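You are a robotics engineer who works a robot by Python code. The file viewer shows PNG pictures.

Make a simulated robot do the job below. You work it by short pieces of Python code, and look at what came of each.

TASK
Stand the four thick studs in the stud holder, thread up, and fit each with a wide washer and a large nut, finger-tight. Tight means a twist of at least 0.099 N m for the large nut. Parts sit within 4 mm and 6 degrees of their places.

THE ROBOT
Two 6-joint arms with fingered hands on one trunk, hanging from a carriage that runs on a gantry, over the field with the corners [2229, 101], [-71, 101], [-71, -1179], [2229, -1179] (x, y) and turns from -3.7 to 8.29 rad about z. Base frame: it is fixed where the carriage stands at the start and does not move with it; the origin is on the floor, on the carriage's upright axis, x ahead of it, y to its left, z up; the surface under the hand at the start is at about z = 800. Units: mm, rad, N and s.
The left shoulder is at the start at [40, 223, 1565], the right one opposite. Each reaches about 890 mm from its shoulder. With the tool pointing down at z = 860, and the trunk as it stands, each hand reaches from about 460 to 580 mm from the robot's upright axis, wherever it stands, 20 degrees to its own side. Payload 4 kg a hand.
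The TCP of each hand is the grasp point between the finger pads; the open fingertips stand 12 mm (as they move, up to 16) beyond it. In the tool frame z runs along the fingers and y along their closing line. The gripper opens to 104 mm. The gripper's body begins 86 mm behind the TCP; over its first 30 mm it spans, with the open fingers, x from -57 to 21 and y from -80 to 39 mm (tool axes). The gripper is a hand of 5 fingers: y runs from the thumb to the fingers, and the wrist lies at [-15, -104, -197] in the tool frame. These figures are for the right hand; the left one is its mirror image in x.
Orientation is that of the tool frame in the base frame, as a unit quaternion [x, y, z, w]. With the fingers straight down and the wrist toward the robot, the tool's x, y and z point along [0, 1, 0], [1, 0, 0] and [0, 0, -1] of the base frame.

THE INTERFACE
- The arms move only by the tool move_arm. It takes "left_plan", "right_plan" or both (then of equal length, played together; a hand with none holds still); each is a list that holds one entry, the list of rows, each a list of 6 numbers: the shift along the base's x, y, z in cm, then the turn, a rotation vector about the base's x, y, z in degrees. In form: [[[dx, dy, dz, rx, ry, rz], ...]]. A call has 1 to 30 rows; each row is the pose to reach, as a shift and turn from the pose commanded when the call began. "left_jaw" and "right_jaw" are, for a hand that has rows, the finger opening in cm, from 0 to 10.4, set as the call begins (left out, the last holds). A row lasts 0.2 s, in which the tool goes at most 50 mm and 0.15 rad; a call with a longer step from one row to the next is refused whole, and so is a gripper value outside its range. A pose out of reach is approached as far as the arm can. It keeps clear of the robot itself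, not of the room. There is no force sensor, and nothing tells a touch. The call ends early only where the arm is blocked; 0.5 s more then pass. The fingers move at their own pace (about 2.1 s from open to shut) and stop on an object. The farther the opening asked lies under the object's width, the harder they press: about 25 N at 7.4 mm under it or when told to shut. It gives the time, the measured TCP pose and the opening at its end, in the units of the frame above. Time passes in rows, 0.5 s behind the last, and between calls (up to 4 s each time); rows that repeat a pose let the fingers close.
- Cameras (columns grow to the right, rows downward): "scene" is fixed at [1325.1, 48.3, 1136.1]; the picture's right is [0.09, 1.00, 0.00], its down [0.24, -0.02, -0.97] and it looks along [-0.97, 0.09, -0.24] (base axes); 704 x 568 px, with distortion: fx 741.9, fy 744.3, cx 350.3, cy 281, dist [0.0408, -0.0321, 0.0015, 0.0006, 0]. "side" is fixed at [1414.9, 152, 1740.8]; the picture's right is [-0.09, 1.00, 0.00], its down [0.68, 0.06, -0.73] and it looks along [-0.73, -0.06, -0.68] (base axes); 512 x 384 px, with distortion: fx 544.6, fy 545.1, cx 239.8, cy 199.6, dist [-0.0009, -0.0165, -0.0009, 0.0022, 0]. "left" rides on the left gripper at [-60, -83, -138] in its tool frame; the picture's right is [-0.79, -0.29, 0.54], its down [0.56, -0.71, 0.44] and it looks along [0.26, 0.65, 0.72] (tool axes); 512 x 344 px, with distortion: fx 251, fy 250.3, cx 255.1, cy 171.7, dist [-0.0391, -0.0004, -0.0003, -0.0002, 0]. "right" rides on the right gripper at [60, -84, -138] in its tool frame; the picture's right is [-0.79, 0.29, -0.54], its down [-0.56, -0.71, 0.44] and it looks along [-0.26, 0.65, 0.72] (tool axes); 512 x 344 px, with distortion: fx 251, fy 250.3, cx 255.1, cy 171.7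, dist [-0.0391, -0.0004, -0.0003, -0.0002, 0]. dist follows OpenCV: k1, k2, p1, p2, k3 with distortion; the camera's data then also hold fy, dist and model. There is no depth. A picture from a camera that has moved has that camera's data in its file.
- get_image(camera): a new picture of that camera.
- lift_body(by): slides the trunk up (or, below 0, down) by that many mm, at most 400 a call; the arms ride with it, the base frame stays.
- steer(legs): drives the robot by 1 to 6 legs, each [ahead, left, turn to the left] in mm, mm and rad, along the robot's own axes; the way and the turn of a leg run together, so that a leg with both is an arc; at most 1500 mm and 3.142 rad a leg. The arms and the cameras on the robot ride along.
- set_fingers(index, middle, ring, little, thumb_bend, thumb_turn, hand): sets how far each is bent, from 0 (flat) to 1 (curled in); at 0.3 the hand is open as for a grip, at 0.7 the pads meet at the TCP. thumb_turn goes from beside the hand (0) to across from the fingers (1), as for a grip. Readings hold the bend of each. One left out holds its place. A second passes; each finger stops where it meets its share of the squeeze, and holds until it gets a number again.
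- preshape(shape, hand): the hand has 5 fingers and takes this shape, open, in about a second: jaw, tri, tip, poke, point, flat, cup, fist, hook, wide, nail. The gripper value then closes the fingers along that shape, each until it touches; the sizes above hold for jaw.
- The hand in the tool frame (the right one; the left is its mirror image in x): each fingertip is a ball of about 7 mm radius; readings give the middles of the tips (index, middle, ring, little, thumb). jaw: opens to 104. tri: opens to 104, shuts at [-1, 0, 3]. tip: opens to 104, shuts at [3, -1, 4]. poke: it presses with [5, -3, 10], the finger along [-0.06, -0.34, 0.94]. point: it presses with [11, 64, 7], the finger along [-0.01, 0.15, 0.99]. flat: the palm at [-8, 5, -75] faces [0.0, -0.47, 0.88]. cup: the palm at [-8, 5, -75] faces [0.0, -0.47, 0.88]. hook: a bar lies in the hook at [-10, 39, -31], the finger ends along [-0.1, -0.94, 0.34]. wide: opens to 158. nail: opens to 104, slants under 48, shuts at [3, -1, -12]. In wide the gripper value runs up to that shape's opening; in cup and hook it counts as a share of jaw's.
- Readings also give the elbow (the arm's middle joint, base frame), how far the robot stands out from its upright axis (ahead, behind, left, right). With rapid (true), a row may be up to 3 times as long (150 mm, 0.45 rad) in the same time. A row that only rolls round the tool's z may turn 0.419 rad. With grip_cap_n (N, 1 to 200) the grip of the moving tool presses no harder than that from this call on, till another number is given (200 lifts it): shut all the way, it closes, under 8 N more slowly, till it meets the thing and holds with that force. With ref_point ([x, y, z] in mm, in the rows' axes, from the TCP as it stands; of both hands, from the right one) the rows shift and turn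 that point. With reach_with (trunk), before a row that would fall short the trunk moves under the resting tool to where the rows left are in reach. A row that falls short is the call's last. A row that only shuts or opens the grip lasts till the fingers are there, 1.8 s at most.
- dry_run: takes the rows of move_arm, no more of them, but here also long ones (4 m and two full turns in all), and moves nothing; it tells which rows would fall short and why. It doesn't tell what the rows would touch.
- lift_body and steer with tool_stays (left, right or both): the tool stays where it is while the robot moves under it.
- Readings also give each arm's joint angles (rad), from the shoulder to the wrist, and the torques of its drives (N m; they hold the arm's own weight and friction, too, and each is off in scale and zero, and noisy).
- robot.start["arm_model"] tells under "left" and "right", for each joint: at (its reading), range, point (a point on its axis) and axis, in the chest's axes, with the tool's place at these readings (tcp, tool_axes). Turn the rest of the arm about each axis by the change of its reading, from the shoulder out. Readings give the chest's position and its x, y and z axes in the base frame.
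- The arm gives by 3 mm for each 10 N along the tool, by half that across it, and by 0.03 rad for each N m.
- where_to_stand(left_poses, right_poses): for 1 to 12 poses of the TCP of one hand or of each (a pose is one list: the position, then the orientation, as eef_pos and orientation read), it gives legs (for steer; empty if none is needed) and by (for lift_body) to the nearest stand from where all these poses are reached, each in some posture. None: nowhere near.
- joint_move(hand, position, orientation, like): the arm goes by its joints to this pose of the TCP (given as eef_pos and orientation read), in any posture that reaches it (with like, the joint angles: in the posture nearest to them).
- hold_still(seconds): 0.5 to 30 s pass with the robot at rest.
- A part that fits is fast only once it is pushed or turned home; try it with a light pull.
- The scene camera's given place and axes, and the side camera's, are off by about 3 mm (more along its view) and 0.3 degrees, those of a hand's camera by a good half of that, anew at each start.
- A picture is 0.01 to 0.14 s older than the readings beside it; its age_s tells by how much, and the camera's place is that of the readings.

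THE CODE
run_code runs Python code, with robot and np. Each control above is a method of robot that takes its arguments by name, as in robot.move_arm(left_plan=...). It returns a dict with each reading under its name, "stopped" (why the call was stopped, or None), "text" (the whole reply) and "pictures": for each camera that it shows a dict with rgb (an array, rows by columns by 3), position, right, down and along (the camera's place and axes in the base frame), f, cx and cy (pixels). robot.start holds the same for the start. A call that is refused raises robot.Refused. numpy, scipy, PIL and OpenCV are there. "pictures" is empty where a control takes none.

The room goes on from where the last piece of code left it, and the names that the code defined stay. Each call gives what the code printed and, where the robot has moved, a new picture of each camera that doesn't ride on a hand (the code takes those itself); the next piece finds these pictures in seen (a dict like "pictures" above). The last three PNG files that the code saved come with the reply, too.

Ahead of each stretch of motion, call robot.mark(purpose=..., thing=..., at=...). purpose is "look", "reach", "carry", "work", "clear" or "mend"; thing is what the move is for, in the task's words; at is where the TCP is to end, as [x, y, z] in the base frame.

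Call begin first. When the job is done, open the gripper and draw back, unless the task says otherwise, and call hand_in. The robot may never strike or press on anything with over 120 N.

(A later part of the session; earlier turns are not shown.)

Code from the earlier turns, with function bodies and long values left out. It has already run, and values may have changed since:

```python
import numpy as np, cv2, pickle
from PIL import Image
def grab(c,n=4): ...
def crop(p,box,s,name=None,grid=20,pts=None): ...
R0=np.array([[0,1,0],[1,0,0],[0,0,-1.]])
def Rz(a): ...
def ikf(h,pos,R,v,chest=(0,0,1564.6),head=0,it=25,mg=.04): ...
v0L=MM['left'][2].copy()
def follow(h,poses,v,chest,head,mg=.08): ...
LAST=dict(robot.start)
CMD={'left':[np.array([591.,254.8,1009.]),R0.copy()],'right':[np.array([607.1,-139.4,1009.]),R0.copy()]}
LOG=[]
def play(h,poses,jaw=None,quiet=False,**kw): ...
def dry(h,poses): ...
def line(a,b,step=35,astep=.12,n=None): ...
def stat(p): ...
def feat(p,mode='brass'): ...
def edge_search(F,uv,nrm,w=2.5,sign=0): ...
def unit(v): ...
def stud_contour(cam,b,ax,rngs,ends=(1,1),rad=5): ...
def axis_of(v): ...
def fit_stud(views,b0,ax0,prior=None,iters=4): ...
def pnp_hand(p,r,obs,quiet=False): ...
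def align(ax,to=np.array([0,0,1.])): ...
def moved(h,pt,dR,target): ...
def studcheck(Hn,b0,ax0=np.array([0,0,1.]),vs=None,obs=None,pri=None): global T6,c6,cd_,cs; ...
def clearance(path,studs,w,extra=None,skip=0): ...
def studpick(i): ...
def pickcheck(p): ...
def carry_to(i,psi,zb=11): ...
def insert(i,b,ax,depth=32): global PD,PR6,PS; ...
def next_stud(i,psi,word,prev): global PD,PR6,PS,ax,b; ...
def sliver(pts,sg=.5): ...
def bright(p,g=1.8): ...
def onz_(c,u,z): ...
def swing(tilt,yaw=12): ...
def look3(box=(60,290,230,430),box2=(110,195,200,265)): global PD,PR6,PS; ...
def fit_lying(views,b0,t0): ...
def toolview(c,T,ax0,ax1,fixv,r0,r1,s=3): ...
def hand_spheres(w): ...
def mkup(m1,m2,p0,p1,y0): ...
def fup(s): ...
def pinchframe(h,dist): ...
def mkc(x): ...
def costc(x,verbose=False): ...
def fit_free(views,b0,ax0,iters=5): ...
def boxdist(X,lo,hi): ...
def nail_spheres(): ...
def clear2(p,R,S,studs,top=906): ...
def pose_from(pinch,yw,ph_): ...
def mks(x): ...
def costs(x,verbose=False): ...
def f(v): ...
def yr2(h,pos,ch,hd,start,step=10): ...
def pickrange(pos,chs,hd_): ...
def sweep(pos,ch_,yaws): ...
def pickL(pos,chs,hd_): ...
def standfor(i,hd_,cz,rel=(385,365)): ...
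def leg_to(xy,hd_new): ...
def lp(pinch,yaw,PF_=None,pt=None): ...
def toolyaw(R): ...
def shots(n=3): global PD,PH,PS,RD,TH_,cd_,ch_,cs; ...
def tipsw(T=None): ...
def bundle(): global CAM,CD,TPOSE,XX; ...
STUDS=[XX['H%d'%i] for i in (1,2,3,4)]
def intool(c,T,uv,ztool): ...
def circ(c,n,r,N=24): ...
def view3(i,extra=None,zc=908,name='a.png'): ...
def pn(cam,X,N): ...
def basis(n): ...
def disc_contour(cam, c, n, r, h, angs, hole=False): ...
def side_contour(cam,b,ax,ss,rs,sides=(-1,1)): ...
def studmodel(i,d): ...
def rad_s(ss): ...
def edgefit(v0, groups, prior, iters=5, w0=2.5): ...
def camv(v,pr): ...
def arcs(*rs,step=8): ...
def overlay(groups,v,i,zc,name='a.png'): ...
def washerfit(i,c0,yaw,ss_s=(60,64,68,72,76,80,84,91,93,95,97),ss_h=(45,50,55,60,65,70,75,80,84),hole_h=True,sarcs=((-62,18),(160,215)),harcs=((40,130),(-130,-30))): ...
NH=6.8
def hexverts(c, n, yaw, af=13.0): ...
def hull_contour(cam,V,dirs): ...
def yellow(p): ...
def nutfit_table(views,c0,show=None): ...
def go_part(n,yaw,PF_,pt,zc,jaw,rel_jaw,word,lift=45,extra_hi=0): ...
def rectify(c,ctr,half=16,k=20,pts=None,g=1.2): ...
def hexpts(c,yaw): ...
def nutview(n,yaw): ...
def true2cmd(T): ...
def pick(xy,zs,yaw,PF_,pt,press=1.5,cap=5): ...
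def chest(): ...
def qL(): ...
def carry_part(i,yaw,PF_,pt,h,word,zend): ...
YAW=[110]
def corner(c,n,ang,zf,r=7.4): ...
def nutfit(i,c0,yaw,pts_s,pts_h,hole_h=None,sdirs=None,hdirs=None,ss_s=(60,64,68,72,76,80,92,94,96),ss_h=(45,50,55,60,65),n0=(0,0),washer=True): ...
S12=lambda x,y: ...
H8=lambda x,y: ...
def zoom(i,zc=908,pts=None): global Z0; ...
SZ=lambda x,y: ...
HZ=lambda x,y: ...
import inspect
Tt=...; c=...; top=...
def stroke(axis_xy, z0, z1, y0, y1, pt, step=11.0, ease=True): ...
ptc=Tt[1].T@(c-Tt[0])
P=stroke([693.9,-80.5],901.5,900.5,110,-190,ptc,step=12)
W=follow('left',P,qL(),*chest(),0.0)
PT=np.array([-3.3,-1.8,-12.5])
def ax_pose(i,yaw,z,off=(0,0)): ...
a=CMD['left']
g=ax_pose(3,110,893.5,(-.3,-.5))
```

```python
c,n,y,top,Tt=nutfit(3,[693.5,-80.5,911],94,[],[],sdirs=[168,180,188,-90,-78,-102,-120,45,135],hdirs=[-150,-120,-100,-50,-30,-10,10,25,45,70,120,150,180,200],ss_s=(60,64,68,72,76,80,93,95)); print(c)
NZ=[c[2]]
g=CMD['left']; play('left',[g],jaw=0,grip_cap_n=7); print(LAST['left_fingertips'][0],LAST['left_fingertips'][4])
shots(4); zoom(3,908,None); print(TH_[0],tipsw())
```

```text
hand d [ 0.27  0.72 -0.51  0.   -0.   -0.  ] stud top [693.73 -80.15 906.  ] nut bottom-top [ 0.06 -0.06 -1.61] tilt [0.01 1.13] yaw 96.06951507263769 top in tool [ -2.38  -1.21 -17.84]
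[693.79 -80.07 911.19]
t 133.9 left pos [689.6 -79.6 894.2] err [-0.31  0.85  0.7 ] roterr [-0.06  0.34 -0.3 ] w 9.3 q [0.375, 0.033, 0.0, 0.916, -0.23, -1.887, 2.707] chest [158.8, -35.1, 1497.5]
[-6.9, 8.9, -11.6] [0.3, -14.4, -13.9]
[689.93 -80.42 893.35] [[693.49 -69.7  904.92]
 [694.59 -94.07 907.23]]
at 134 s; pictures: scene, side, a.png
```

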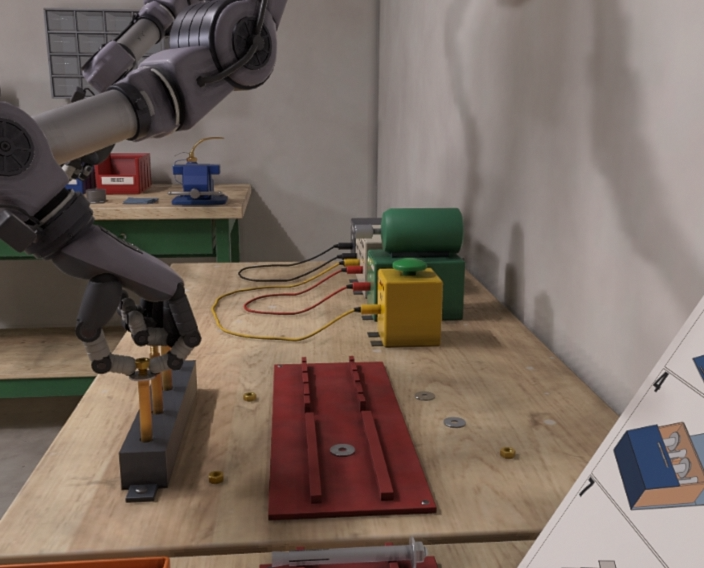

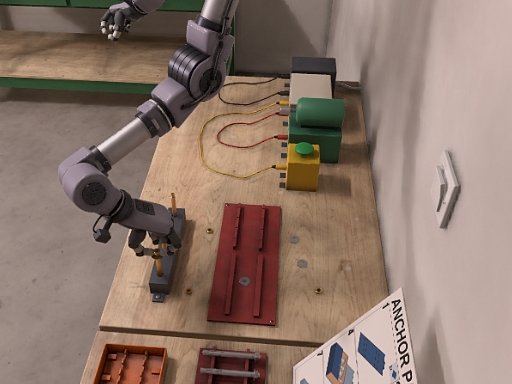

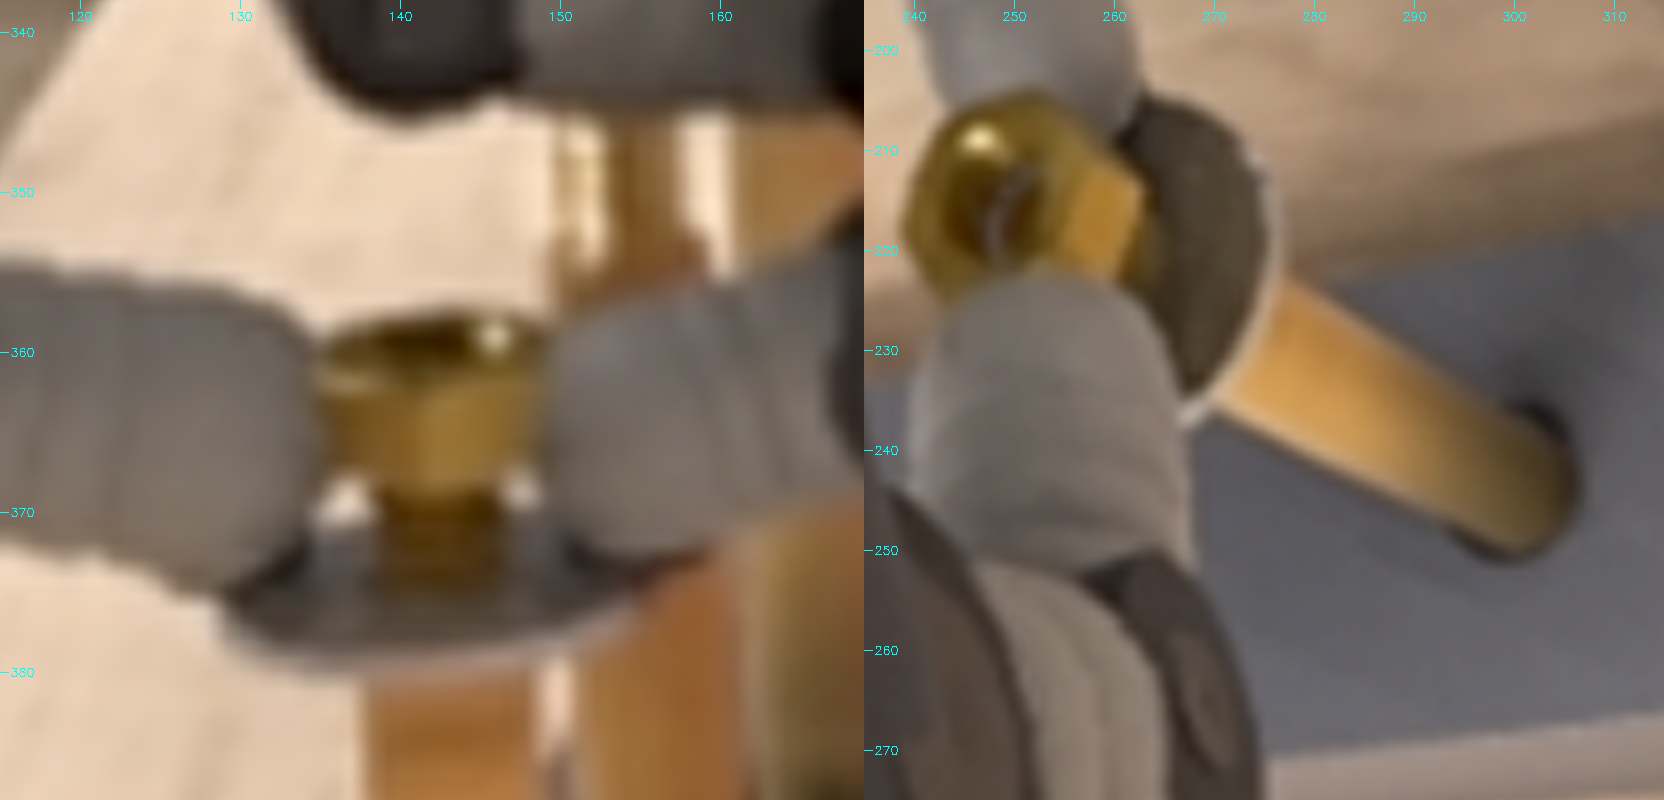

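```python
PT=np.array([-2.9,-1.6,-12.5])
P=stroke(STUDS[3][:2],894.0,893.2,110,-190,PT,step=12); print(dry('left',P).split('\n')[0])
play('left',P); YAW[0]=-190; print(LAST['left_fingertips'][0],LAST['left_fingertips'][4],LAST['left_joint torques'])
shots(4); zoom(3,908,None); print(TH_[0],tipsw())
```

```text
every row is in reach
t 139.6 left pos [692.4 -82.2 895.3] err [0.55 0.9  2.1 ] roterr [-0.46  0.37  0.18] w 8.4 q [0.456, 0.229, 0.0, 0.864, 0.529, -1.906, -2.63] chest [158.9, -35.1, 1497.5]
[-6.9, 8.9, -11.6] [0.3, -14.4, -13.9] [13.53, 6.35, -1.49, 5.28, -0.55, -0.8, -0.26]
[691.97 -82.25 894.25] [[684.44 -73.84 905.83]
 [706.2  -84.88 908.08]]
at 140 s; pictures: scene, side, a.png
```

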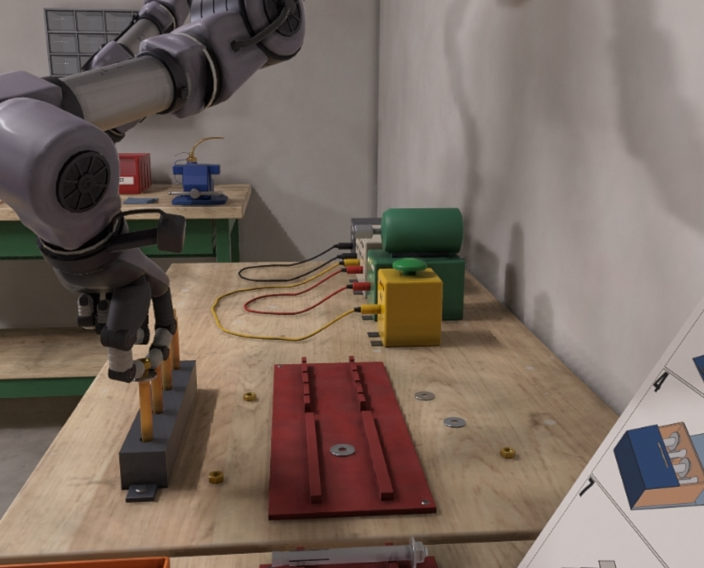

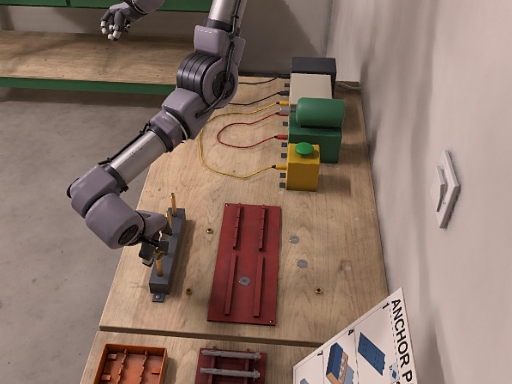

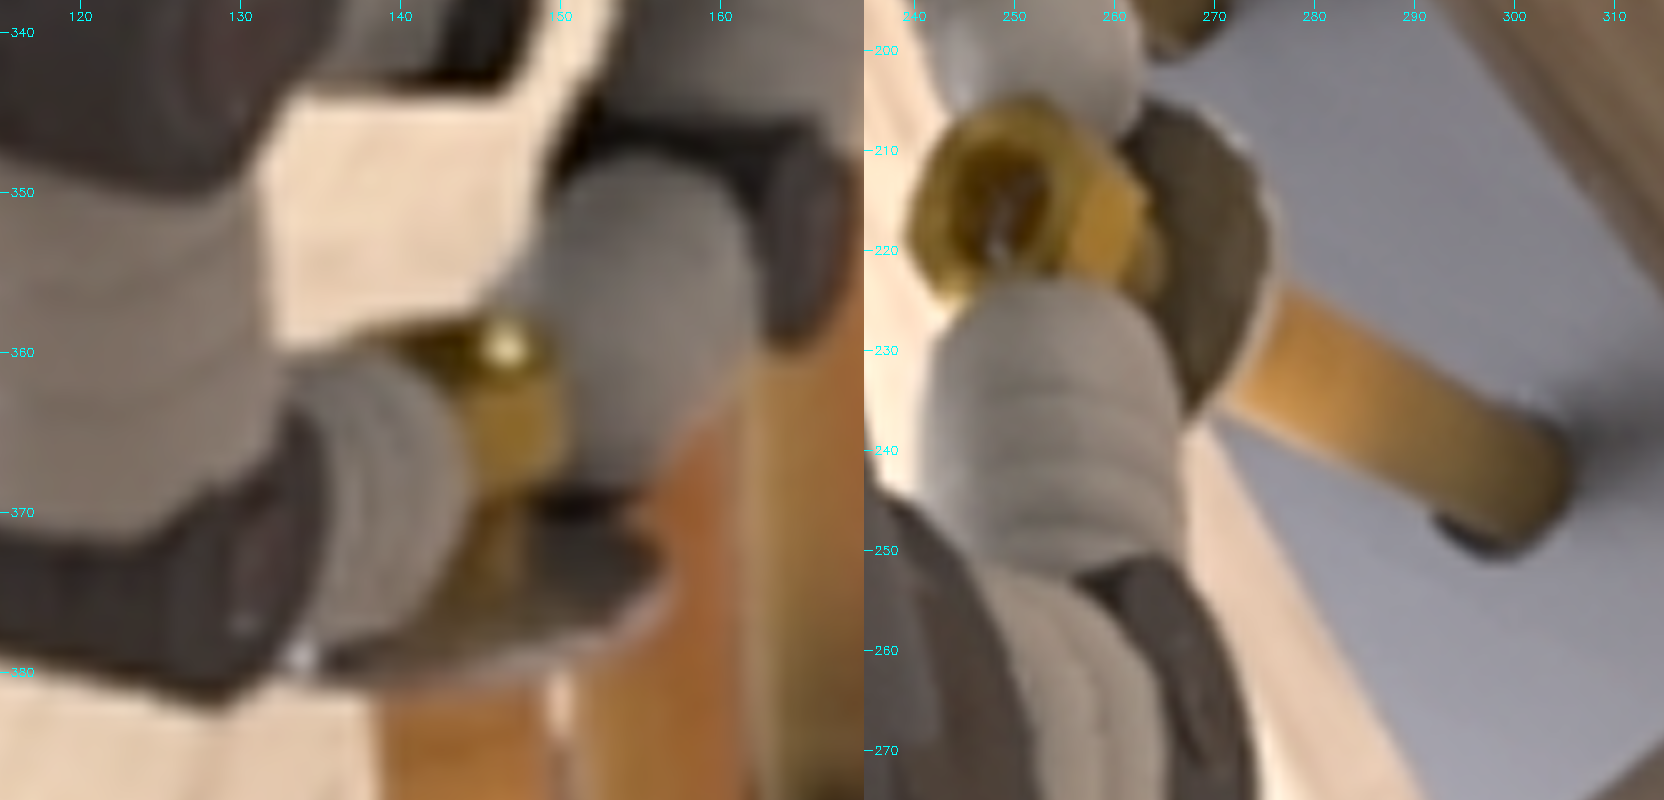

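```python
def back(i,y0,y1,z0,z1,lift=3.,jaw=30,step=22):
    P=stroke(STUDS[i][:2],z0,z1,y0,y1,PT,step=step); n=len(P)
    P=[(p+[0,0,lift*np.sin(np.pi*min(1,(k+1)/n))**.7 if k<n-1 else 0],R) for k,(p,R) in enumerate(P)]
    a=CMD['left']; play('left',[a,a]+P,jaw=jaw); YAW[0]=y1
back(3,-190,110,894,894.0)
shots(5)
c,n,y,top,Tt=nutfit(3,[693.5,-80.5,911],96,[],[],sdirs=[168,180,188,-90,-78,-102,-120,45,135],hdirs=[-150,-120,-100,-50,-30,-10,10,25,45,70,120,150,180,200],ss_s=(60,64,68,72,76,80,93,95)); print(c)
```

```text
t 144.4 left pos [690.9 -80.7 895.8] err [ 0.25 -0.69  1.8 ] roterr [ 0.36 -0.05 -0.08] w 30.0 q [0.375, 0.033, 0.0, 0.918, -0.234, -1.888, 2.712] chest [159.1, -35.2, 1497.5]
hand d [ 0.79  0.97 -1.01  0.01 -0.01  0.  ] stud top [693.52 -80.23 906.  ] nut bottom-top [-0.08 -0.06 -1.68] tilt [0.17 1.73] yaw 92.73919518886208 top in tool [ -1.8   -1.59 -17.27]
[693.46 -80.09 911.12]
at 144 s; pictures: scene, side, a.png
```

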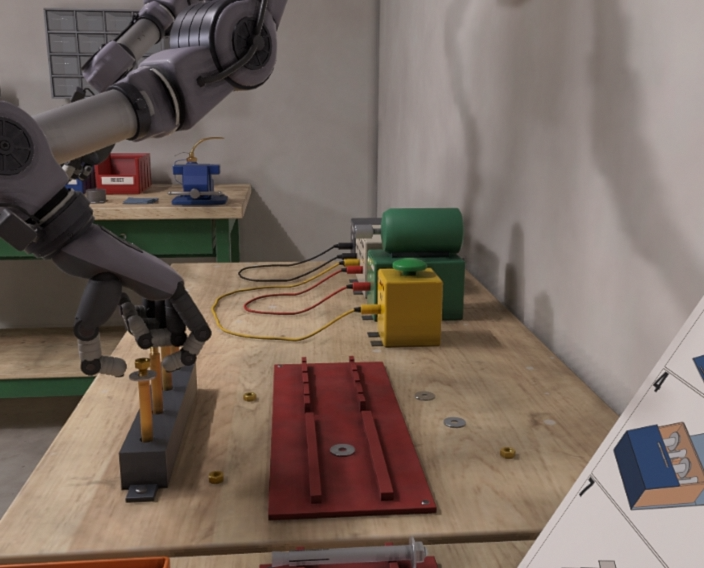

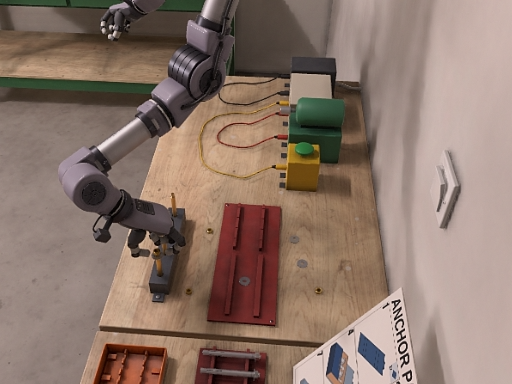

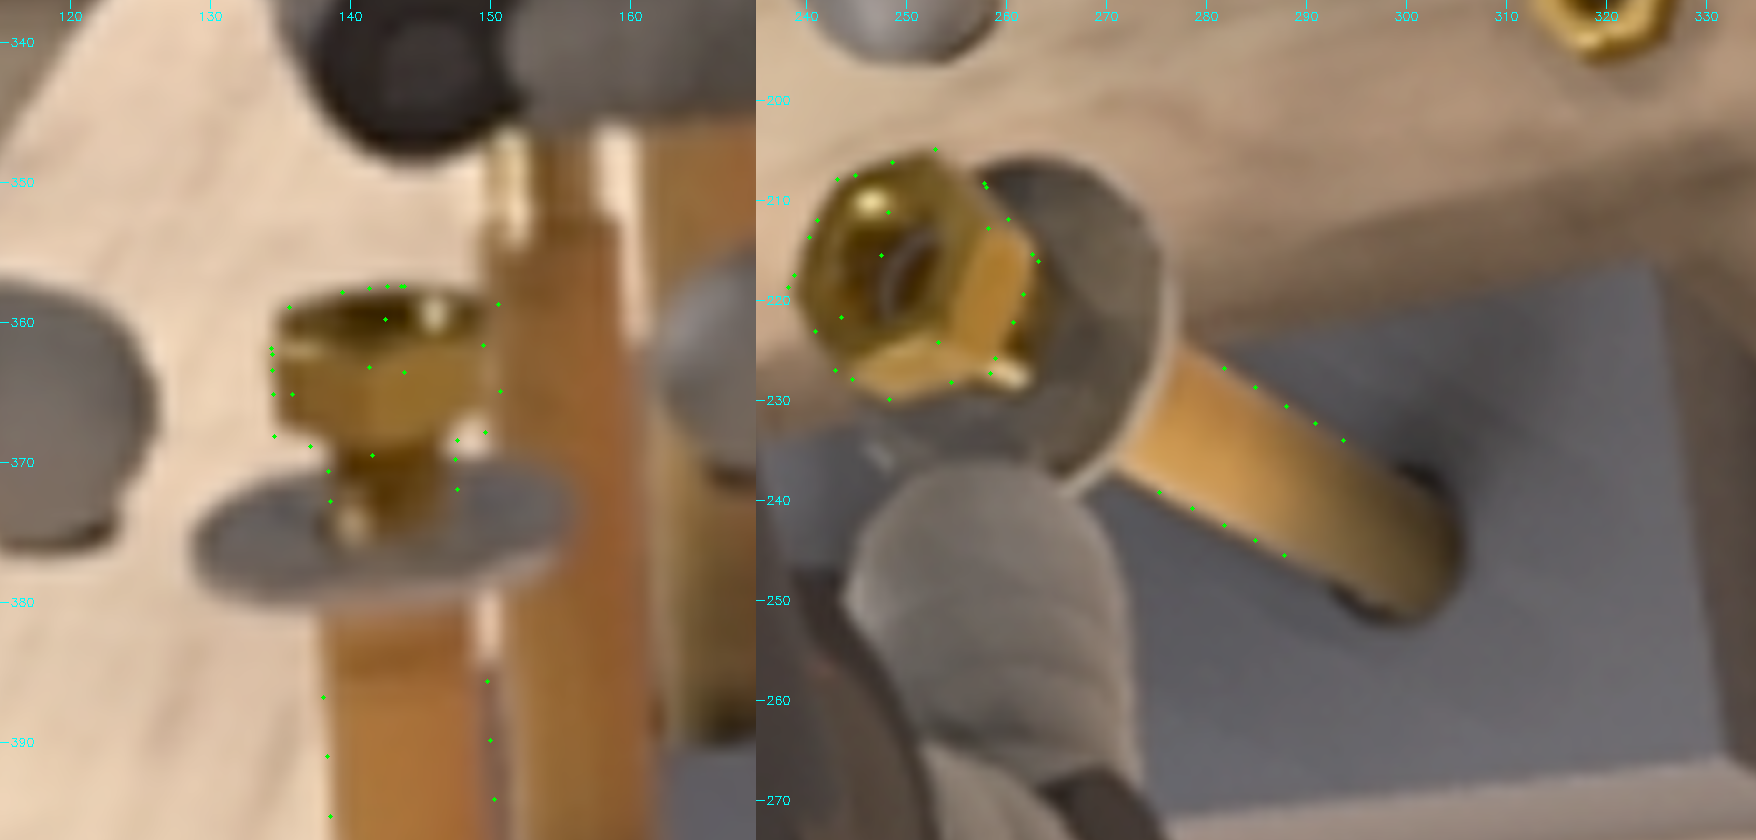

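```python
import os
print(os.listdir('.')[:40])
PH0=grab('left',24); PS0=grab('scene',16)
def enh(p,box,k,sig=6,g=4):
    im=crop(p,box,k,None,0).astype(np.float32); bl=cv2.GaussianBlur(im,(0,0),sig*k/4); return np.clip(128+g*(im-bl),0,255).astype(np.uint8)
bx=(232,198,312,260)
Image.fromarray(np.hstack([crop(bright(PH0,1.3),bx,11,None,10),enh(PH0,bx,11,6,6)])).save('a.png')
Image.fromarray(crop(bright(PH0,1.1),(0,0,512,344),3,None,50)).save('b.png')
```

```text
['now.json', '.link', '.new', 'a.png', '.mark', 'c.png', '.shown', 'printed.txt', 'pics', 'b.png']
at 144 s; pictures: a.png, b.png
```

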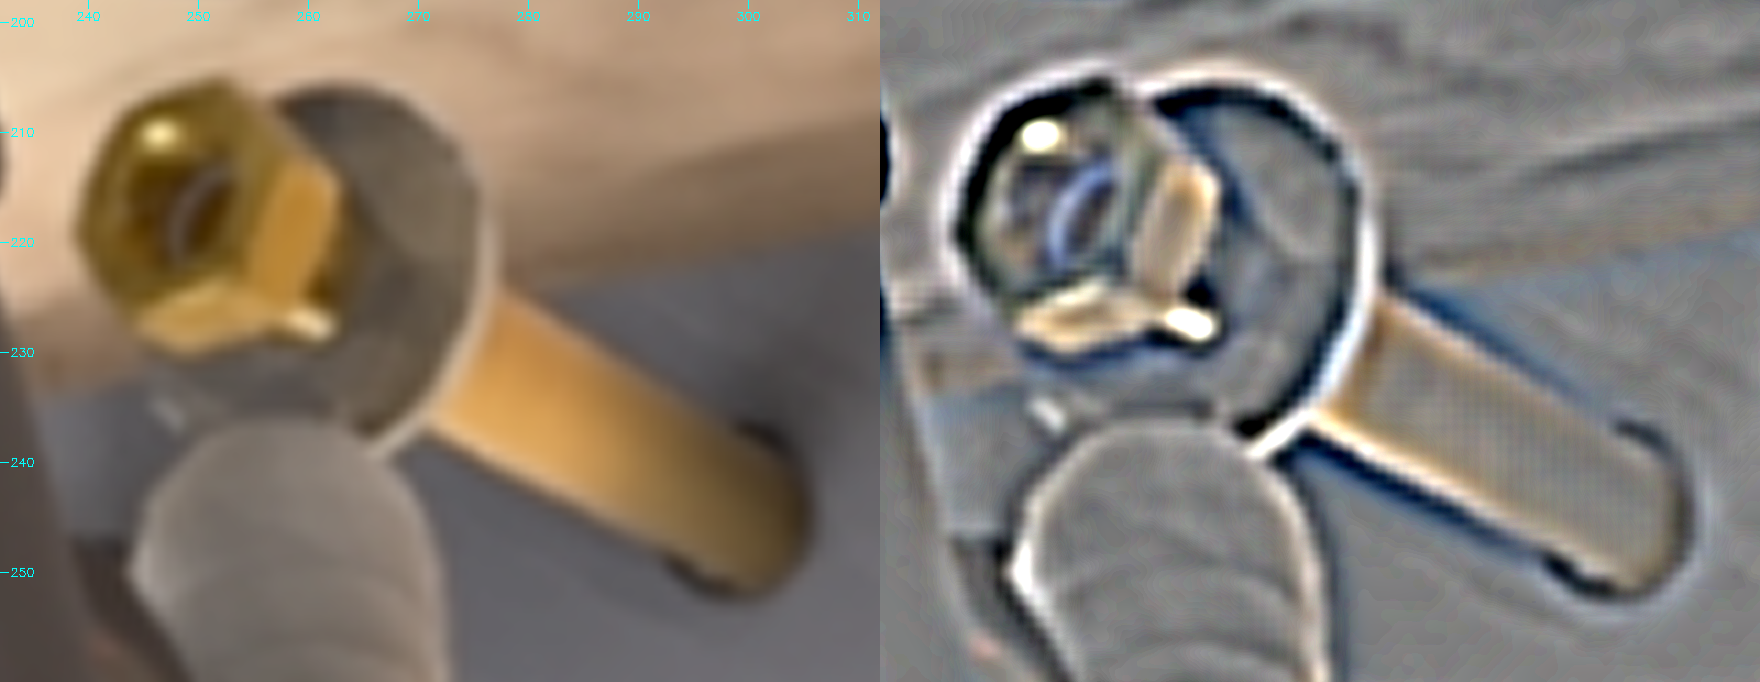

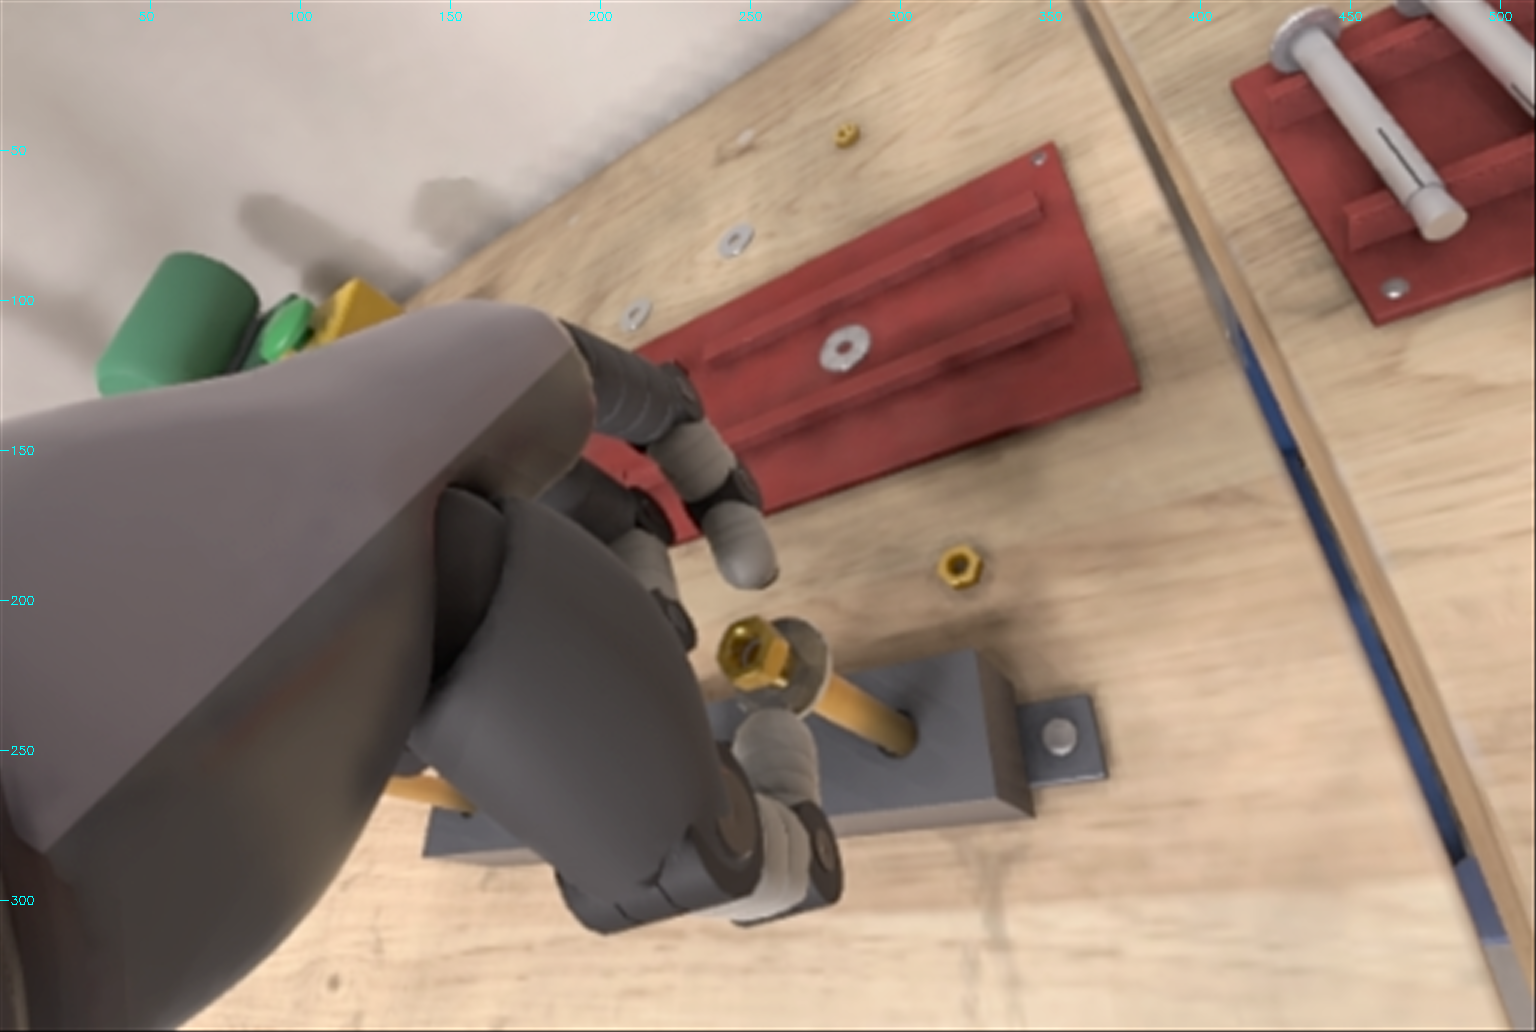

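```python
g=CMD['left']; play('left',[g],jaw=0,grip_cap_n=10,quiet=True)
P=stroke(STUDS[3][:2],892.2,891.2,110,-190,PT,step=12); P[0]=(P[0][0]+[0,0,.8],P[0][1])
play('left',P); YAW[0]=-190; print(LAST['left_fingertips'][0],LAST['left_fingertips'][4],LAST['left_joint torques'])
shots(6); zoom(3,908,None); print(TH_[0],tipsw())
```

```text
t 151.7 left pos [693.7 -83.9 892.3] err [ 1.85 -0.8   1.1 ] roterr [-0.72  0.14  0.02] w 8.3 q [0.456, 0.229, 0.0, 0.86, 0.525, -1.899, -2.637] chest [158.9, -35.2, 1497.4]
[-6.8, 7.1, -13.2] [-1.0, -14.0, -14.4] [12.76, 6.45, -1.39, 4.53, -0.53, -0.51, -0.27]
[692.72 -83.4  892.28] [[686.93 -75.31 905.39]
 [706.71 -84.66 906.68]]
at 152 s; pictures: scene, side, a.png
```

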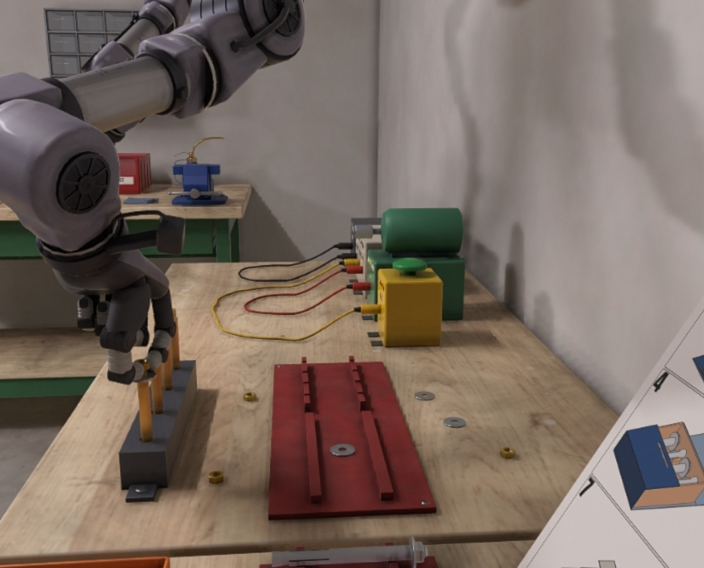

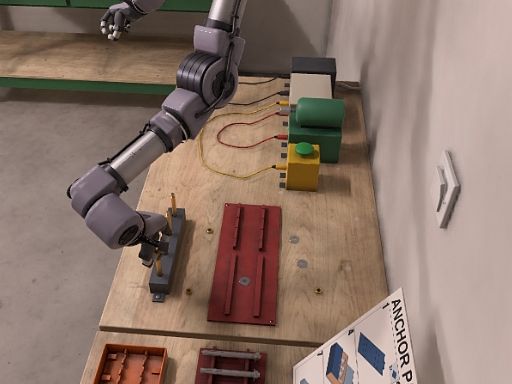

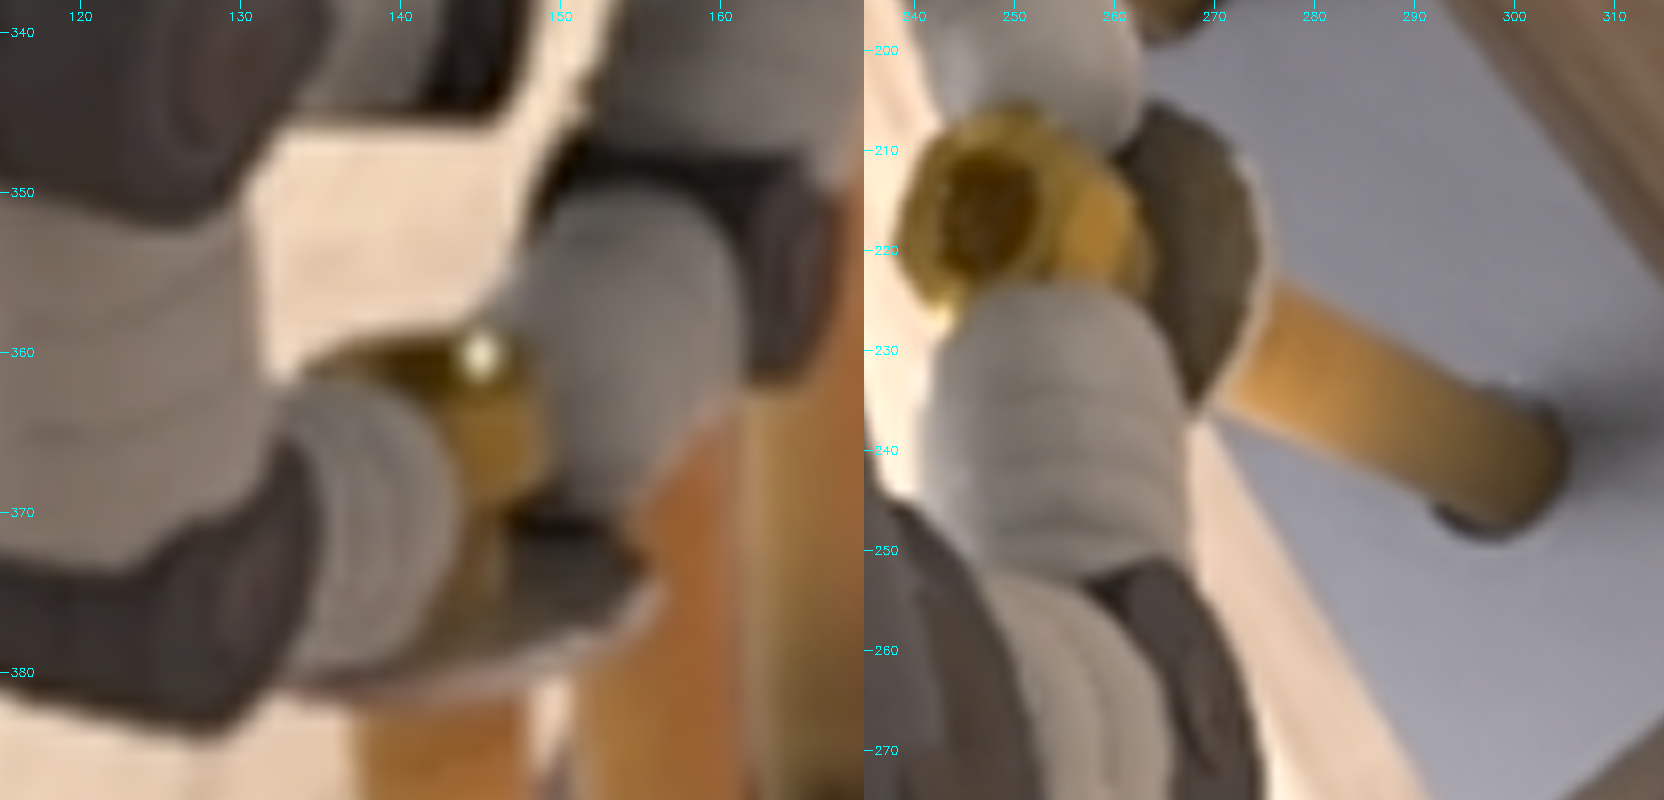

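```python
back(3,-190,110,894,894.0)
shots(8)
def nutz(i,z0,yaw=95):
    c,n,y,top,Tt=nutfit(i,[STUDS[i][0],STUDS[i][1],z0],yaw,[],[],sdirs=[168,180,188,-90,-78,-102,-120],hdirs=[-150,-120,-100,-50,-30,-10,10,25,45,70,120,150,180,200],ss_s=(60,64,68,72,76,80)); print('nut top',c); return c,y,Tt
c,y,Tt=nutz(3,910.4)
PH1=grab('left',24)
Image.fromarray(np.hstack([crop(bright(PH1,1.3),bx,11,None,10),enh(PH1,bx,11,6,6)])).save('b.png')
```

```text
Traceback (most recent call last):
  File "code106", line 1, in <module>
    back(3,-190,110,894,894.0)
    ~~~~^^^^^^^^^^^^^^^^^^^^^^
  File "code103", line 4, in back
    a=CMD['left']; play('left',[a,a]+P,jaw=jaw); YAW[0]=y1
                   ~~~~^^^^^^^^^^^^^^^^^^^^^^^^
  File "code17", line 30, in play
    r=robot.move_arm(**a,**kw)
Refused: row 3 steps farther than a row can; nothing moved
at 152 s; pictures: scene, side
```

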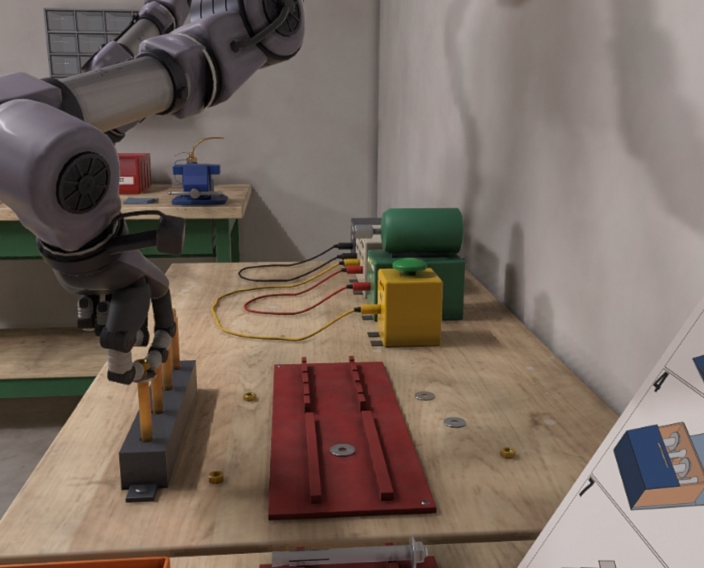

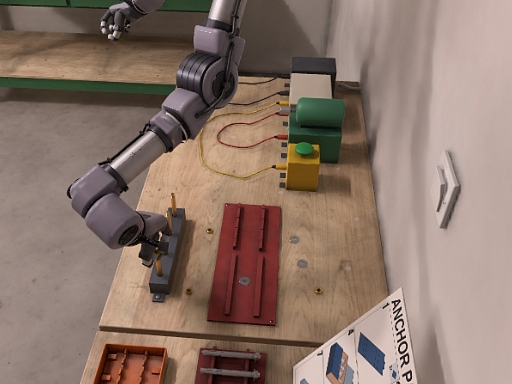

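```python
def back(i,y0,y1,z0,z1,lift=2.,jaw=30,step=22):
    P=stroke(STUDS[i][:2],z0,z1,y0,y1,PT,step=step); n=len(P)
    P=[(p+[0,0,lift*np.sin(np.pi*min(1,(k+1)/n))],R) for k,(p,R) in enumerate(P)]
    a=CMD['left']; play('left',[a,(np.r_[a[0][:2],z0],a[1])]+P,jaw=jaw); YAW[0]=y1
back(3,-190,110,894,894.0)
shots(8)
def nutz(i,z0,yaw=95):
    c,n,y,top,Tt=nutfit(i,[STUDS[i][0],STUDS[i][1],z0],yaw,[],[],sdirs=[168,180,188,-90,-78,-102,-120],hdirs=[-150,-120,-100,-50,-30,-10,10,25,45,70,120,150,180,200],ss_s=(60,64,68,72,76,80)); print('nut top',c); return c,y,Tt
c,y,Tt=nutz(3,910.4)
PH1=grab('left',24)
Image.fromarray(np.hstack([crop(bright(PH1,1.3),bx,11,None,10),enh(PH1,bx,11,6,6)])).save('b.png')
```

```text
t 156.6 left pos [691.  -79.4 894.6] err [0.35 0.61 0.6 ] roterr [0.11 0.02 0.28] w 31.1 q [0.375, 0.037, 0.0, 0.918, -0.229, -1.888, 2.714] chest [158.8, -35.1, 1497.5]
hand d [ 0.63  0.98 -0.49  0.01 -0.01  0.  ] stud top [693.5 -80.1 906. ] nut bottom-top [ 0.43 -0.03 -1.44] tilt [-3.84 -4.84] yaw 92.69275941317105 top in tool [ -1.09  -2.92 -17.88]
nut top [693.48 -80.7  911.32]
at 157 s; pictures: scene, side, a.png, b.png
```

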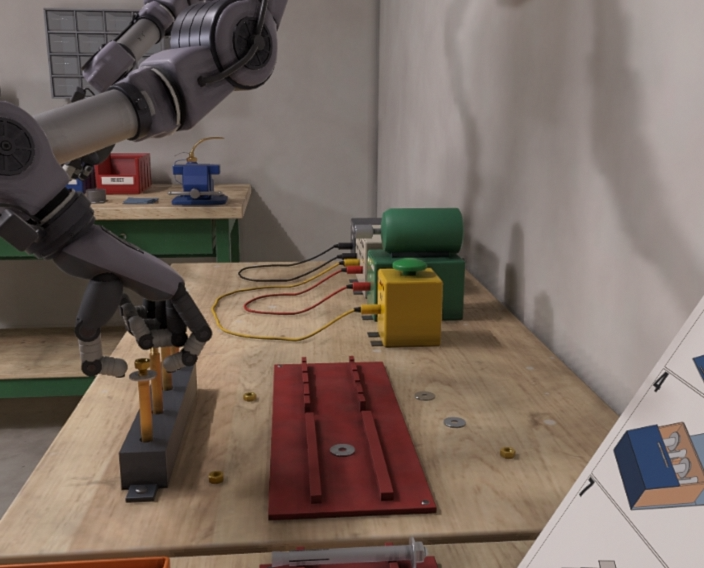

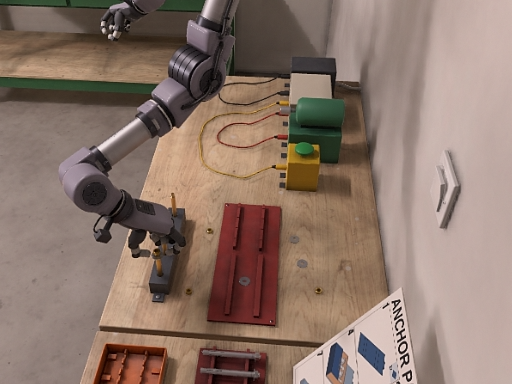

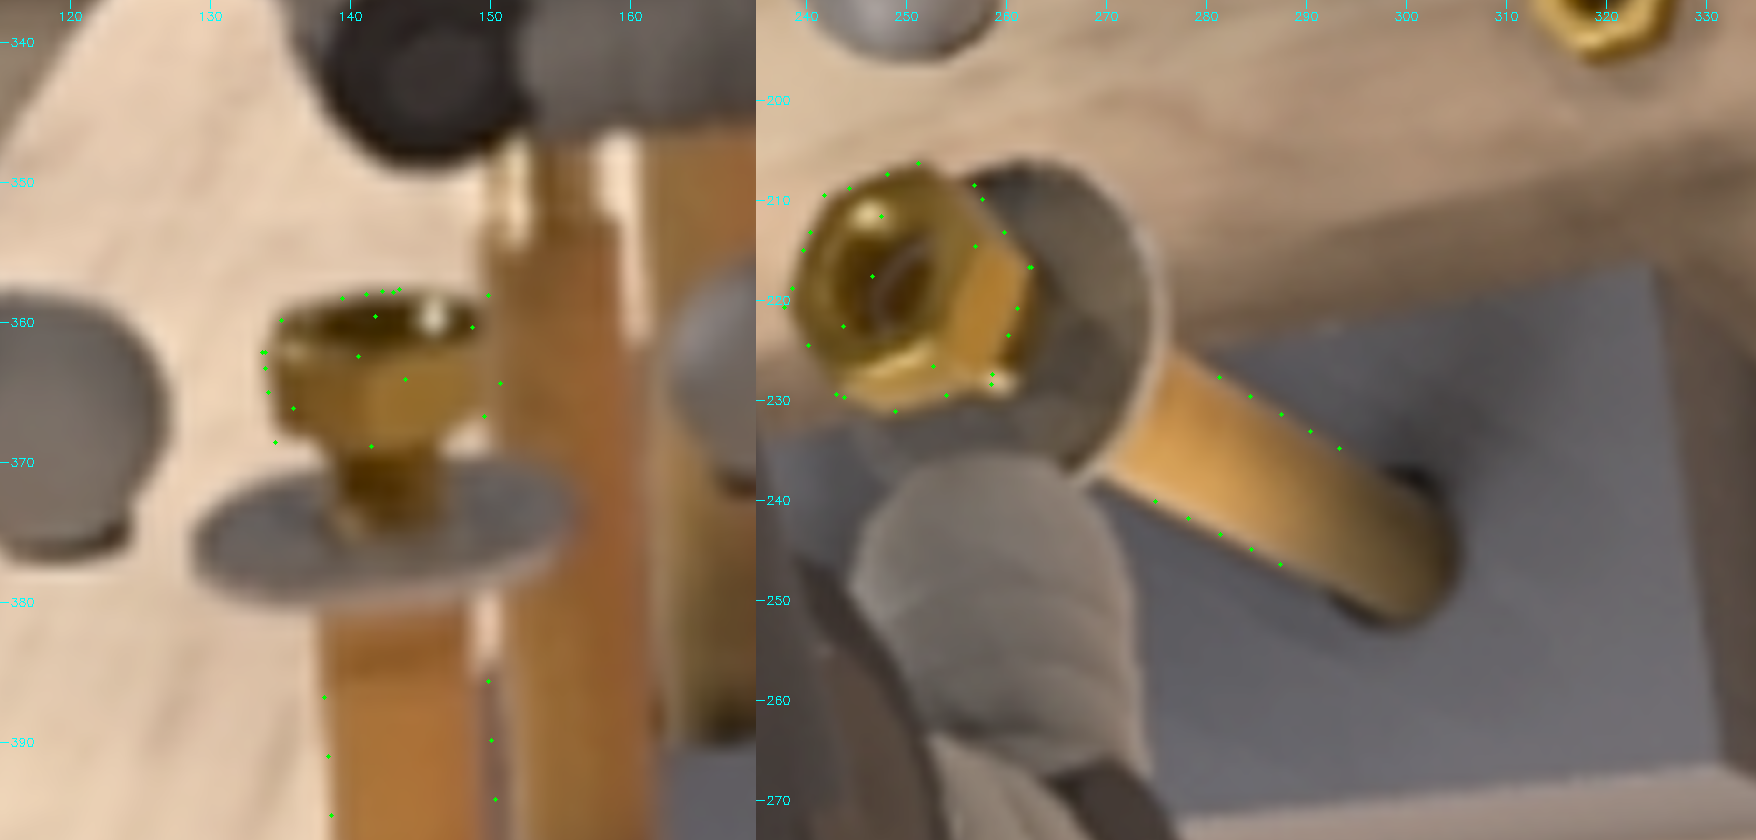

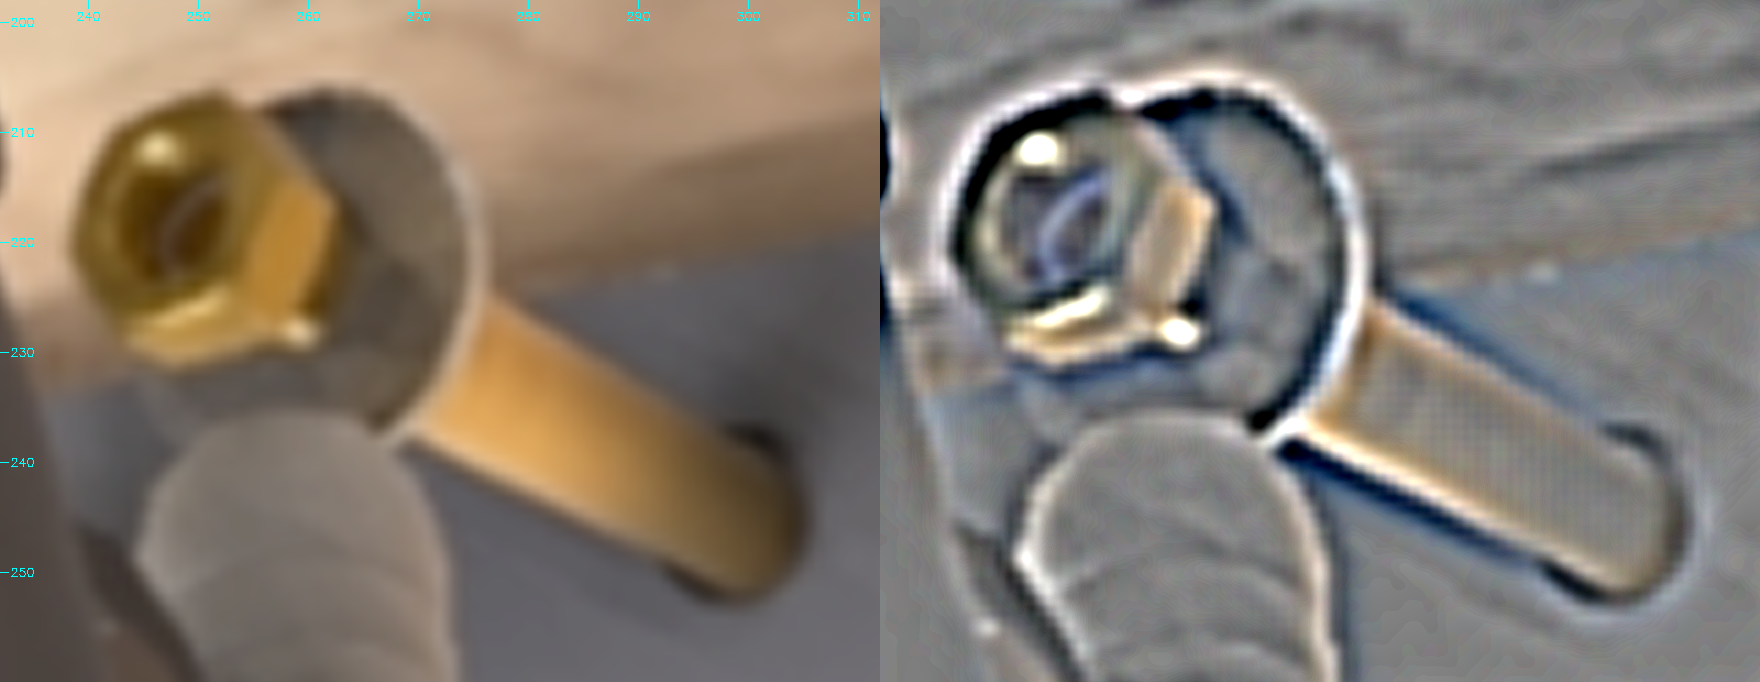

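```python
print(R0)
for l in LOG:
    if l.get('right_shape') in('tri','tip','jaw'): last=l
seenS=set()
for l in LOG:
    k=(l.get('right_shape'),round(l.get('right_gripper_width',0)/5))
    if k not in seenS: seenS.add(k); print(l['t'],l['right_shape'],l['right_gripper_width'],l['right_bend'],l['right_fingertips'])
```

```text
[[ 0.  1.  0.]
 [ 1.  0.  0.]
 [ 0.  0. -1.]]
1.3 jaw 103.6 [0.3, 0.3, 0.3, 0.3, 0.3, 0.98] [[11.3, 57.6, 3.4], [-10.2, 59.1, 3.2], [-31.3, 58.7, 0.3], [-55.9, 55.0, -17.8], [0.1, -58.5, 1.8]]
6.1 tri 103.9 [0.3, 0.3, 0.91, 0.93, 0.3, 0.98] [[11.3, 57.6, 3.4], [-10.2, 59.1, 3.2], [-25.3, -7.0, -49.3], [-42.5, -9.3, -57.1], [0.1, -58.5, 1.8]]
13.8 tri 21.1 [0.64, 0.64, 0.95, 0.96, 0.61, 1.0] [[7.6, 16.5, 4.8], [-9.7, 15.5, 2.9], [-25.7, -7.5, -56.3], [-42.2, -9.9, -61.7], [-0.3, -18.5, 2.7]]
16.7 tri 5.2 [0.69, 0.69, 1.0, 1.0, 0.68, 1.0] [[6.2, 9.4, 4.3], [-9.8, 10.2, 3.1], [-26.4, -7.0, -62.5], [-41.8, -9.8, -67.0], [-0.6, -9.0, 1.8]]
40.2 tri 23.1 [0.62, 0.63, 0.95, 0.97, 0.61, 1.0] [[6.7, 18.3, 3.7], [-9.6, 16.8, 2.4], [-26.5, -6.8, -56.5], [-41.5, -9.3, -62.7], [-0.3, -18.7, 2.7]]
46.0 tri 8.4 [0.69, 0.68, 0.95, 0.96, 0.64, 1.0] [[6.2, 7.4, 5.2], [-10.0, 9.9, 4.2], [-26.5, -6.8, -56.5], [-41.7, -10.7, -61.7], [0.0, -15.4, 3.0]]
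52.1 tri 0.0 [0.7, 0.72, 0.96, 0.97, 0.72, 1.0] [[6.1, 3.5, 4.2], [-10.4, 1.5, 3.0], [-26.0, -7.7, -56.4], [-41.9, -9.1, -62.3], [0.2, -3.8, 1.8]]
72.4 nail 97.0 [0.33, 0.93, 0.95, 0.97, 0.35, 0.98] [[9.7, 53.5, 4.0], [-9.2, -4.3, -47.0], [-25.5, -6.4, -56.2], [-41.6, -10.0, -62.8], [0.2, -56.3, 2.8]]
77.6 nail 22.3 [0.72, 0.93, 0.95, 0.97, 0.5, 1.0] [[7.0, 15.9, -12.7], [-9.2, -4.3, -47.0], [-26.5, -6.3, -55.3], [-42.0, -10.6, -62.5], [1.2, -20.3, -12.9]]
80.5 nail 7.1 [0.75, 0.97, 0.99, 1.0, 0.5, 1.0] [[7.4, 6.4, -13.1], [-9.9, -3.8, -52.8], [-26.4, -7.5, -60.8], [-41.4, -9.8, -67.1], [0.7, -13.3, -13.9]]
at 157 s; pictures: none, as the robot has not moved
```

```python
import time
def holdR(phi,sl,roll=0):
    z=np.array([np.cos(np.radians(phi))*np.cos(np.radians(sl)),np.sin(np.radians(phi))*np.cos(np.radians(sl)),-np.sin(np.radians(sl))])
    x=unit(np.array([0,0,1.])-z*z[2]); y=np.cross(z,x); return np.c_[x,y,z]@Rz(roll)
def lsweep(pos,ch,hd=0,start=10,step=12,mg=.05):
    v,e=ikf('left',pos,Rz(start)@R0,v0L,ch,np.radians(hd),60,mg)
    if e>1 or v[4]>0: return None
    out={start:v}
    for sg in(-1,1):
        w=v.copy();a=start
        while abs(a-start)<300:
            w2,e=ikf('left',pos,Rz(a+sg*step)@R0,w,ch,np.radians(hd),15,mg)
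            if e>1 or np.abs(w2-w).max()>.5 or w2[2]<.4: break
            w=w2;a+=sg*step; out[a]=w
    return dict(sorted(out.items()))
t=time.time()
for cz in (1500,1450,1400,1350):
    print('cz',cz)
    for rx in (330,380,430,480):
        row=[]
        for ry in (50,120,190,260,330):
            o=lsweep([rx,ry,893],(0,0,cz))
            row.append('   None   ' if o is None else '%4d..%4d'%(min(o),max(o)))
        print(rx,row)
print(time.time()-t)
```

```text
cz 1500
330 ['   None   ', '   None   ', '   None   ', '-122..  10', '-134.. 154']
380 ['   None   ', '   None   ', '   None   ', '-134..  10', '-146.. 166']
430 ['   None   ', '   None   ', '   None   ', '-170..  22', '-158.. 166']
480 ['   None   ', '   None   ', '   None   ', '-110..  22', ' -98.. 130']
cz 1450
330 ['   None   ', '   None   ', '   None   ', '-110..  10', '-122..  70']
380 ['   None   ', '   None   ', '   None   ', '-110..  10', '-110..  82']
430 ['   None   ', '   None   ', '   None   ', '-122..  10', '-122.. 142']
480 ['   None   ', '   None   ', '   None   ', '-170..  10', '-134.. 166']
cz 1400
330 ['   None   ', '   None   ', '   None   ', '   None   ', '-110..  58']
380 ['   None   ', '   None   ', '   None   ', '   None   ', '-110..  58']
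430 ['   None   ', '   None   ', '   None   ', ' -98..  10', '-110.. 118']
480 ['   None   ', '   None   ', '   None   ', '-110..  10', '-110.. 130']
cz 1350
330 ['   None   ', '   None   ', '   None   ', '   None   ', '-110..  46']
380 ['   None   ', '   None   ', '   None   ', '   None   ', ' -98..  58']
430 ['   None   ', '   None   ', '   None   ', '   None   ', ' -98..  70']
480 ['   None   ', '   None   ', '   None   ', ' -98..  10', ' -98.. 106']
1.161924123764038
at 157 s; pictures: none, as the robot has not moved
```

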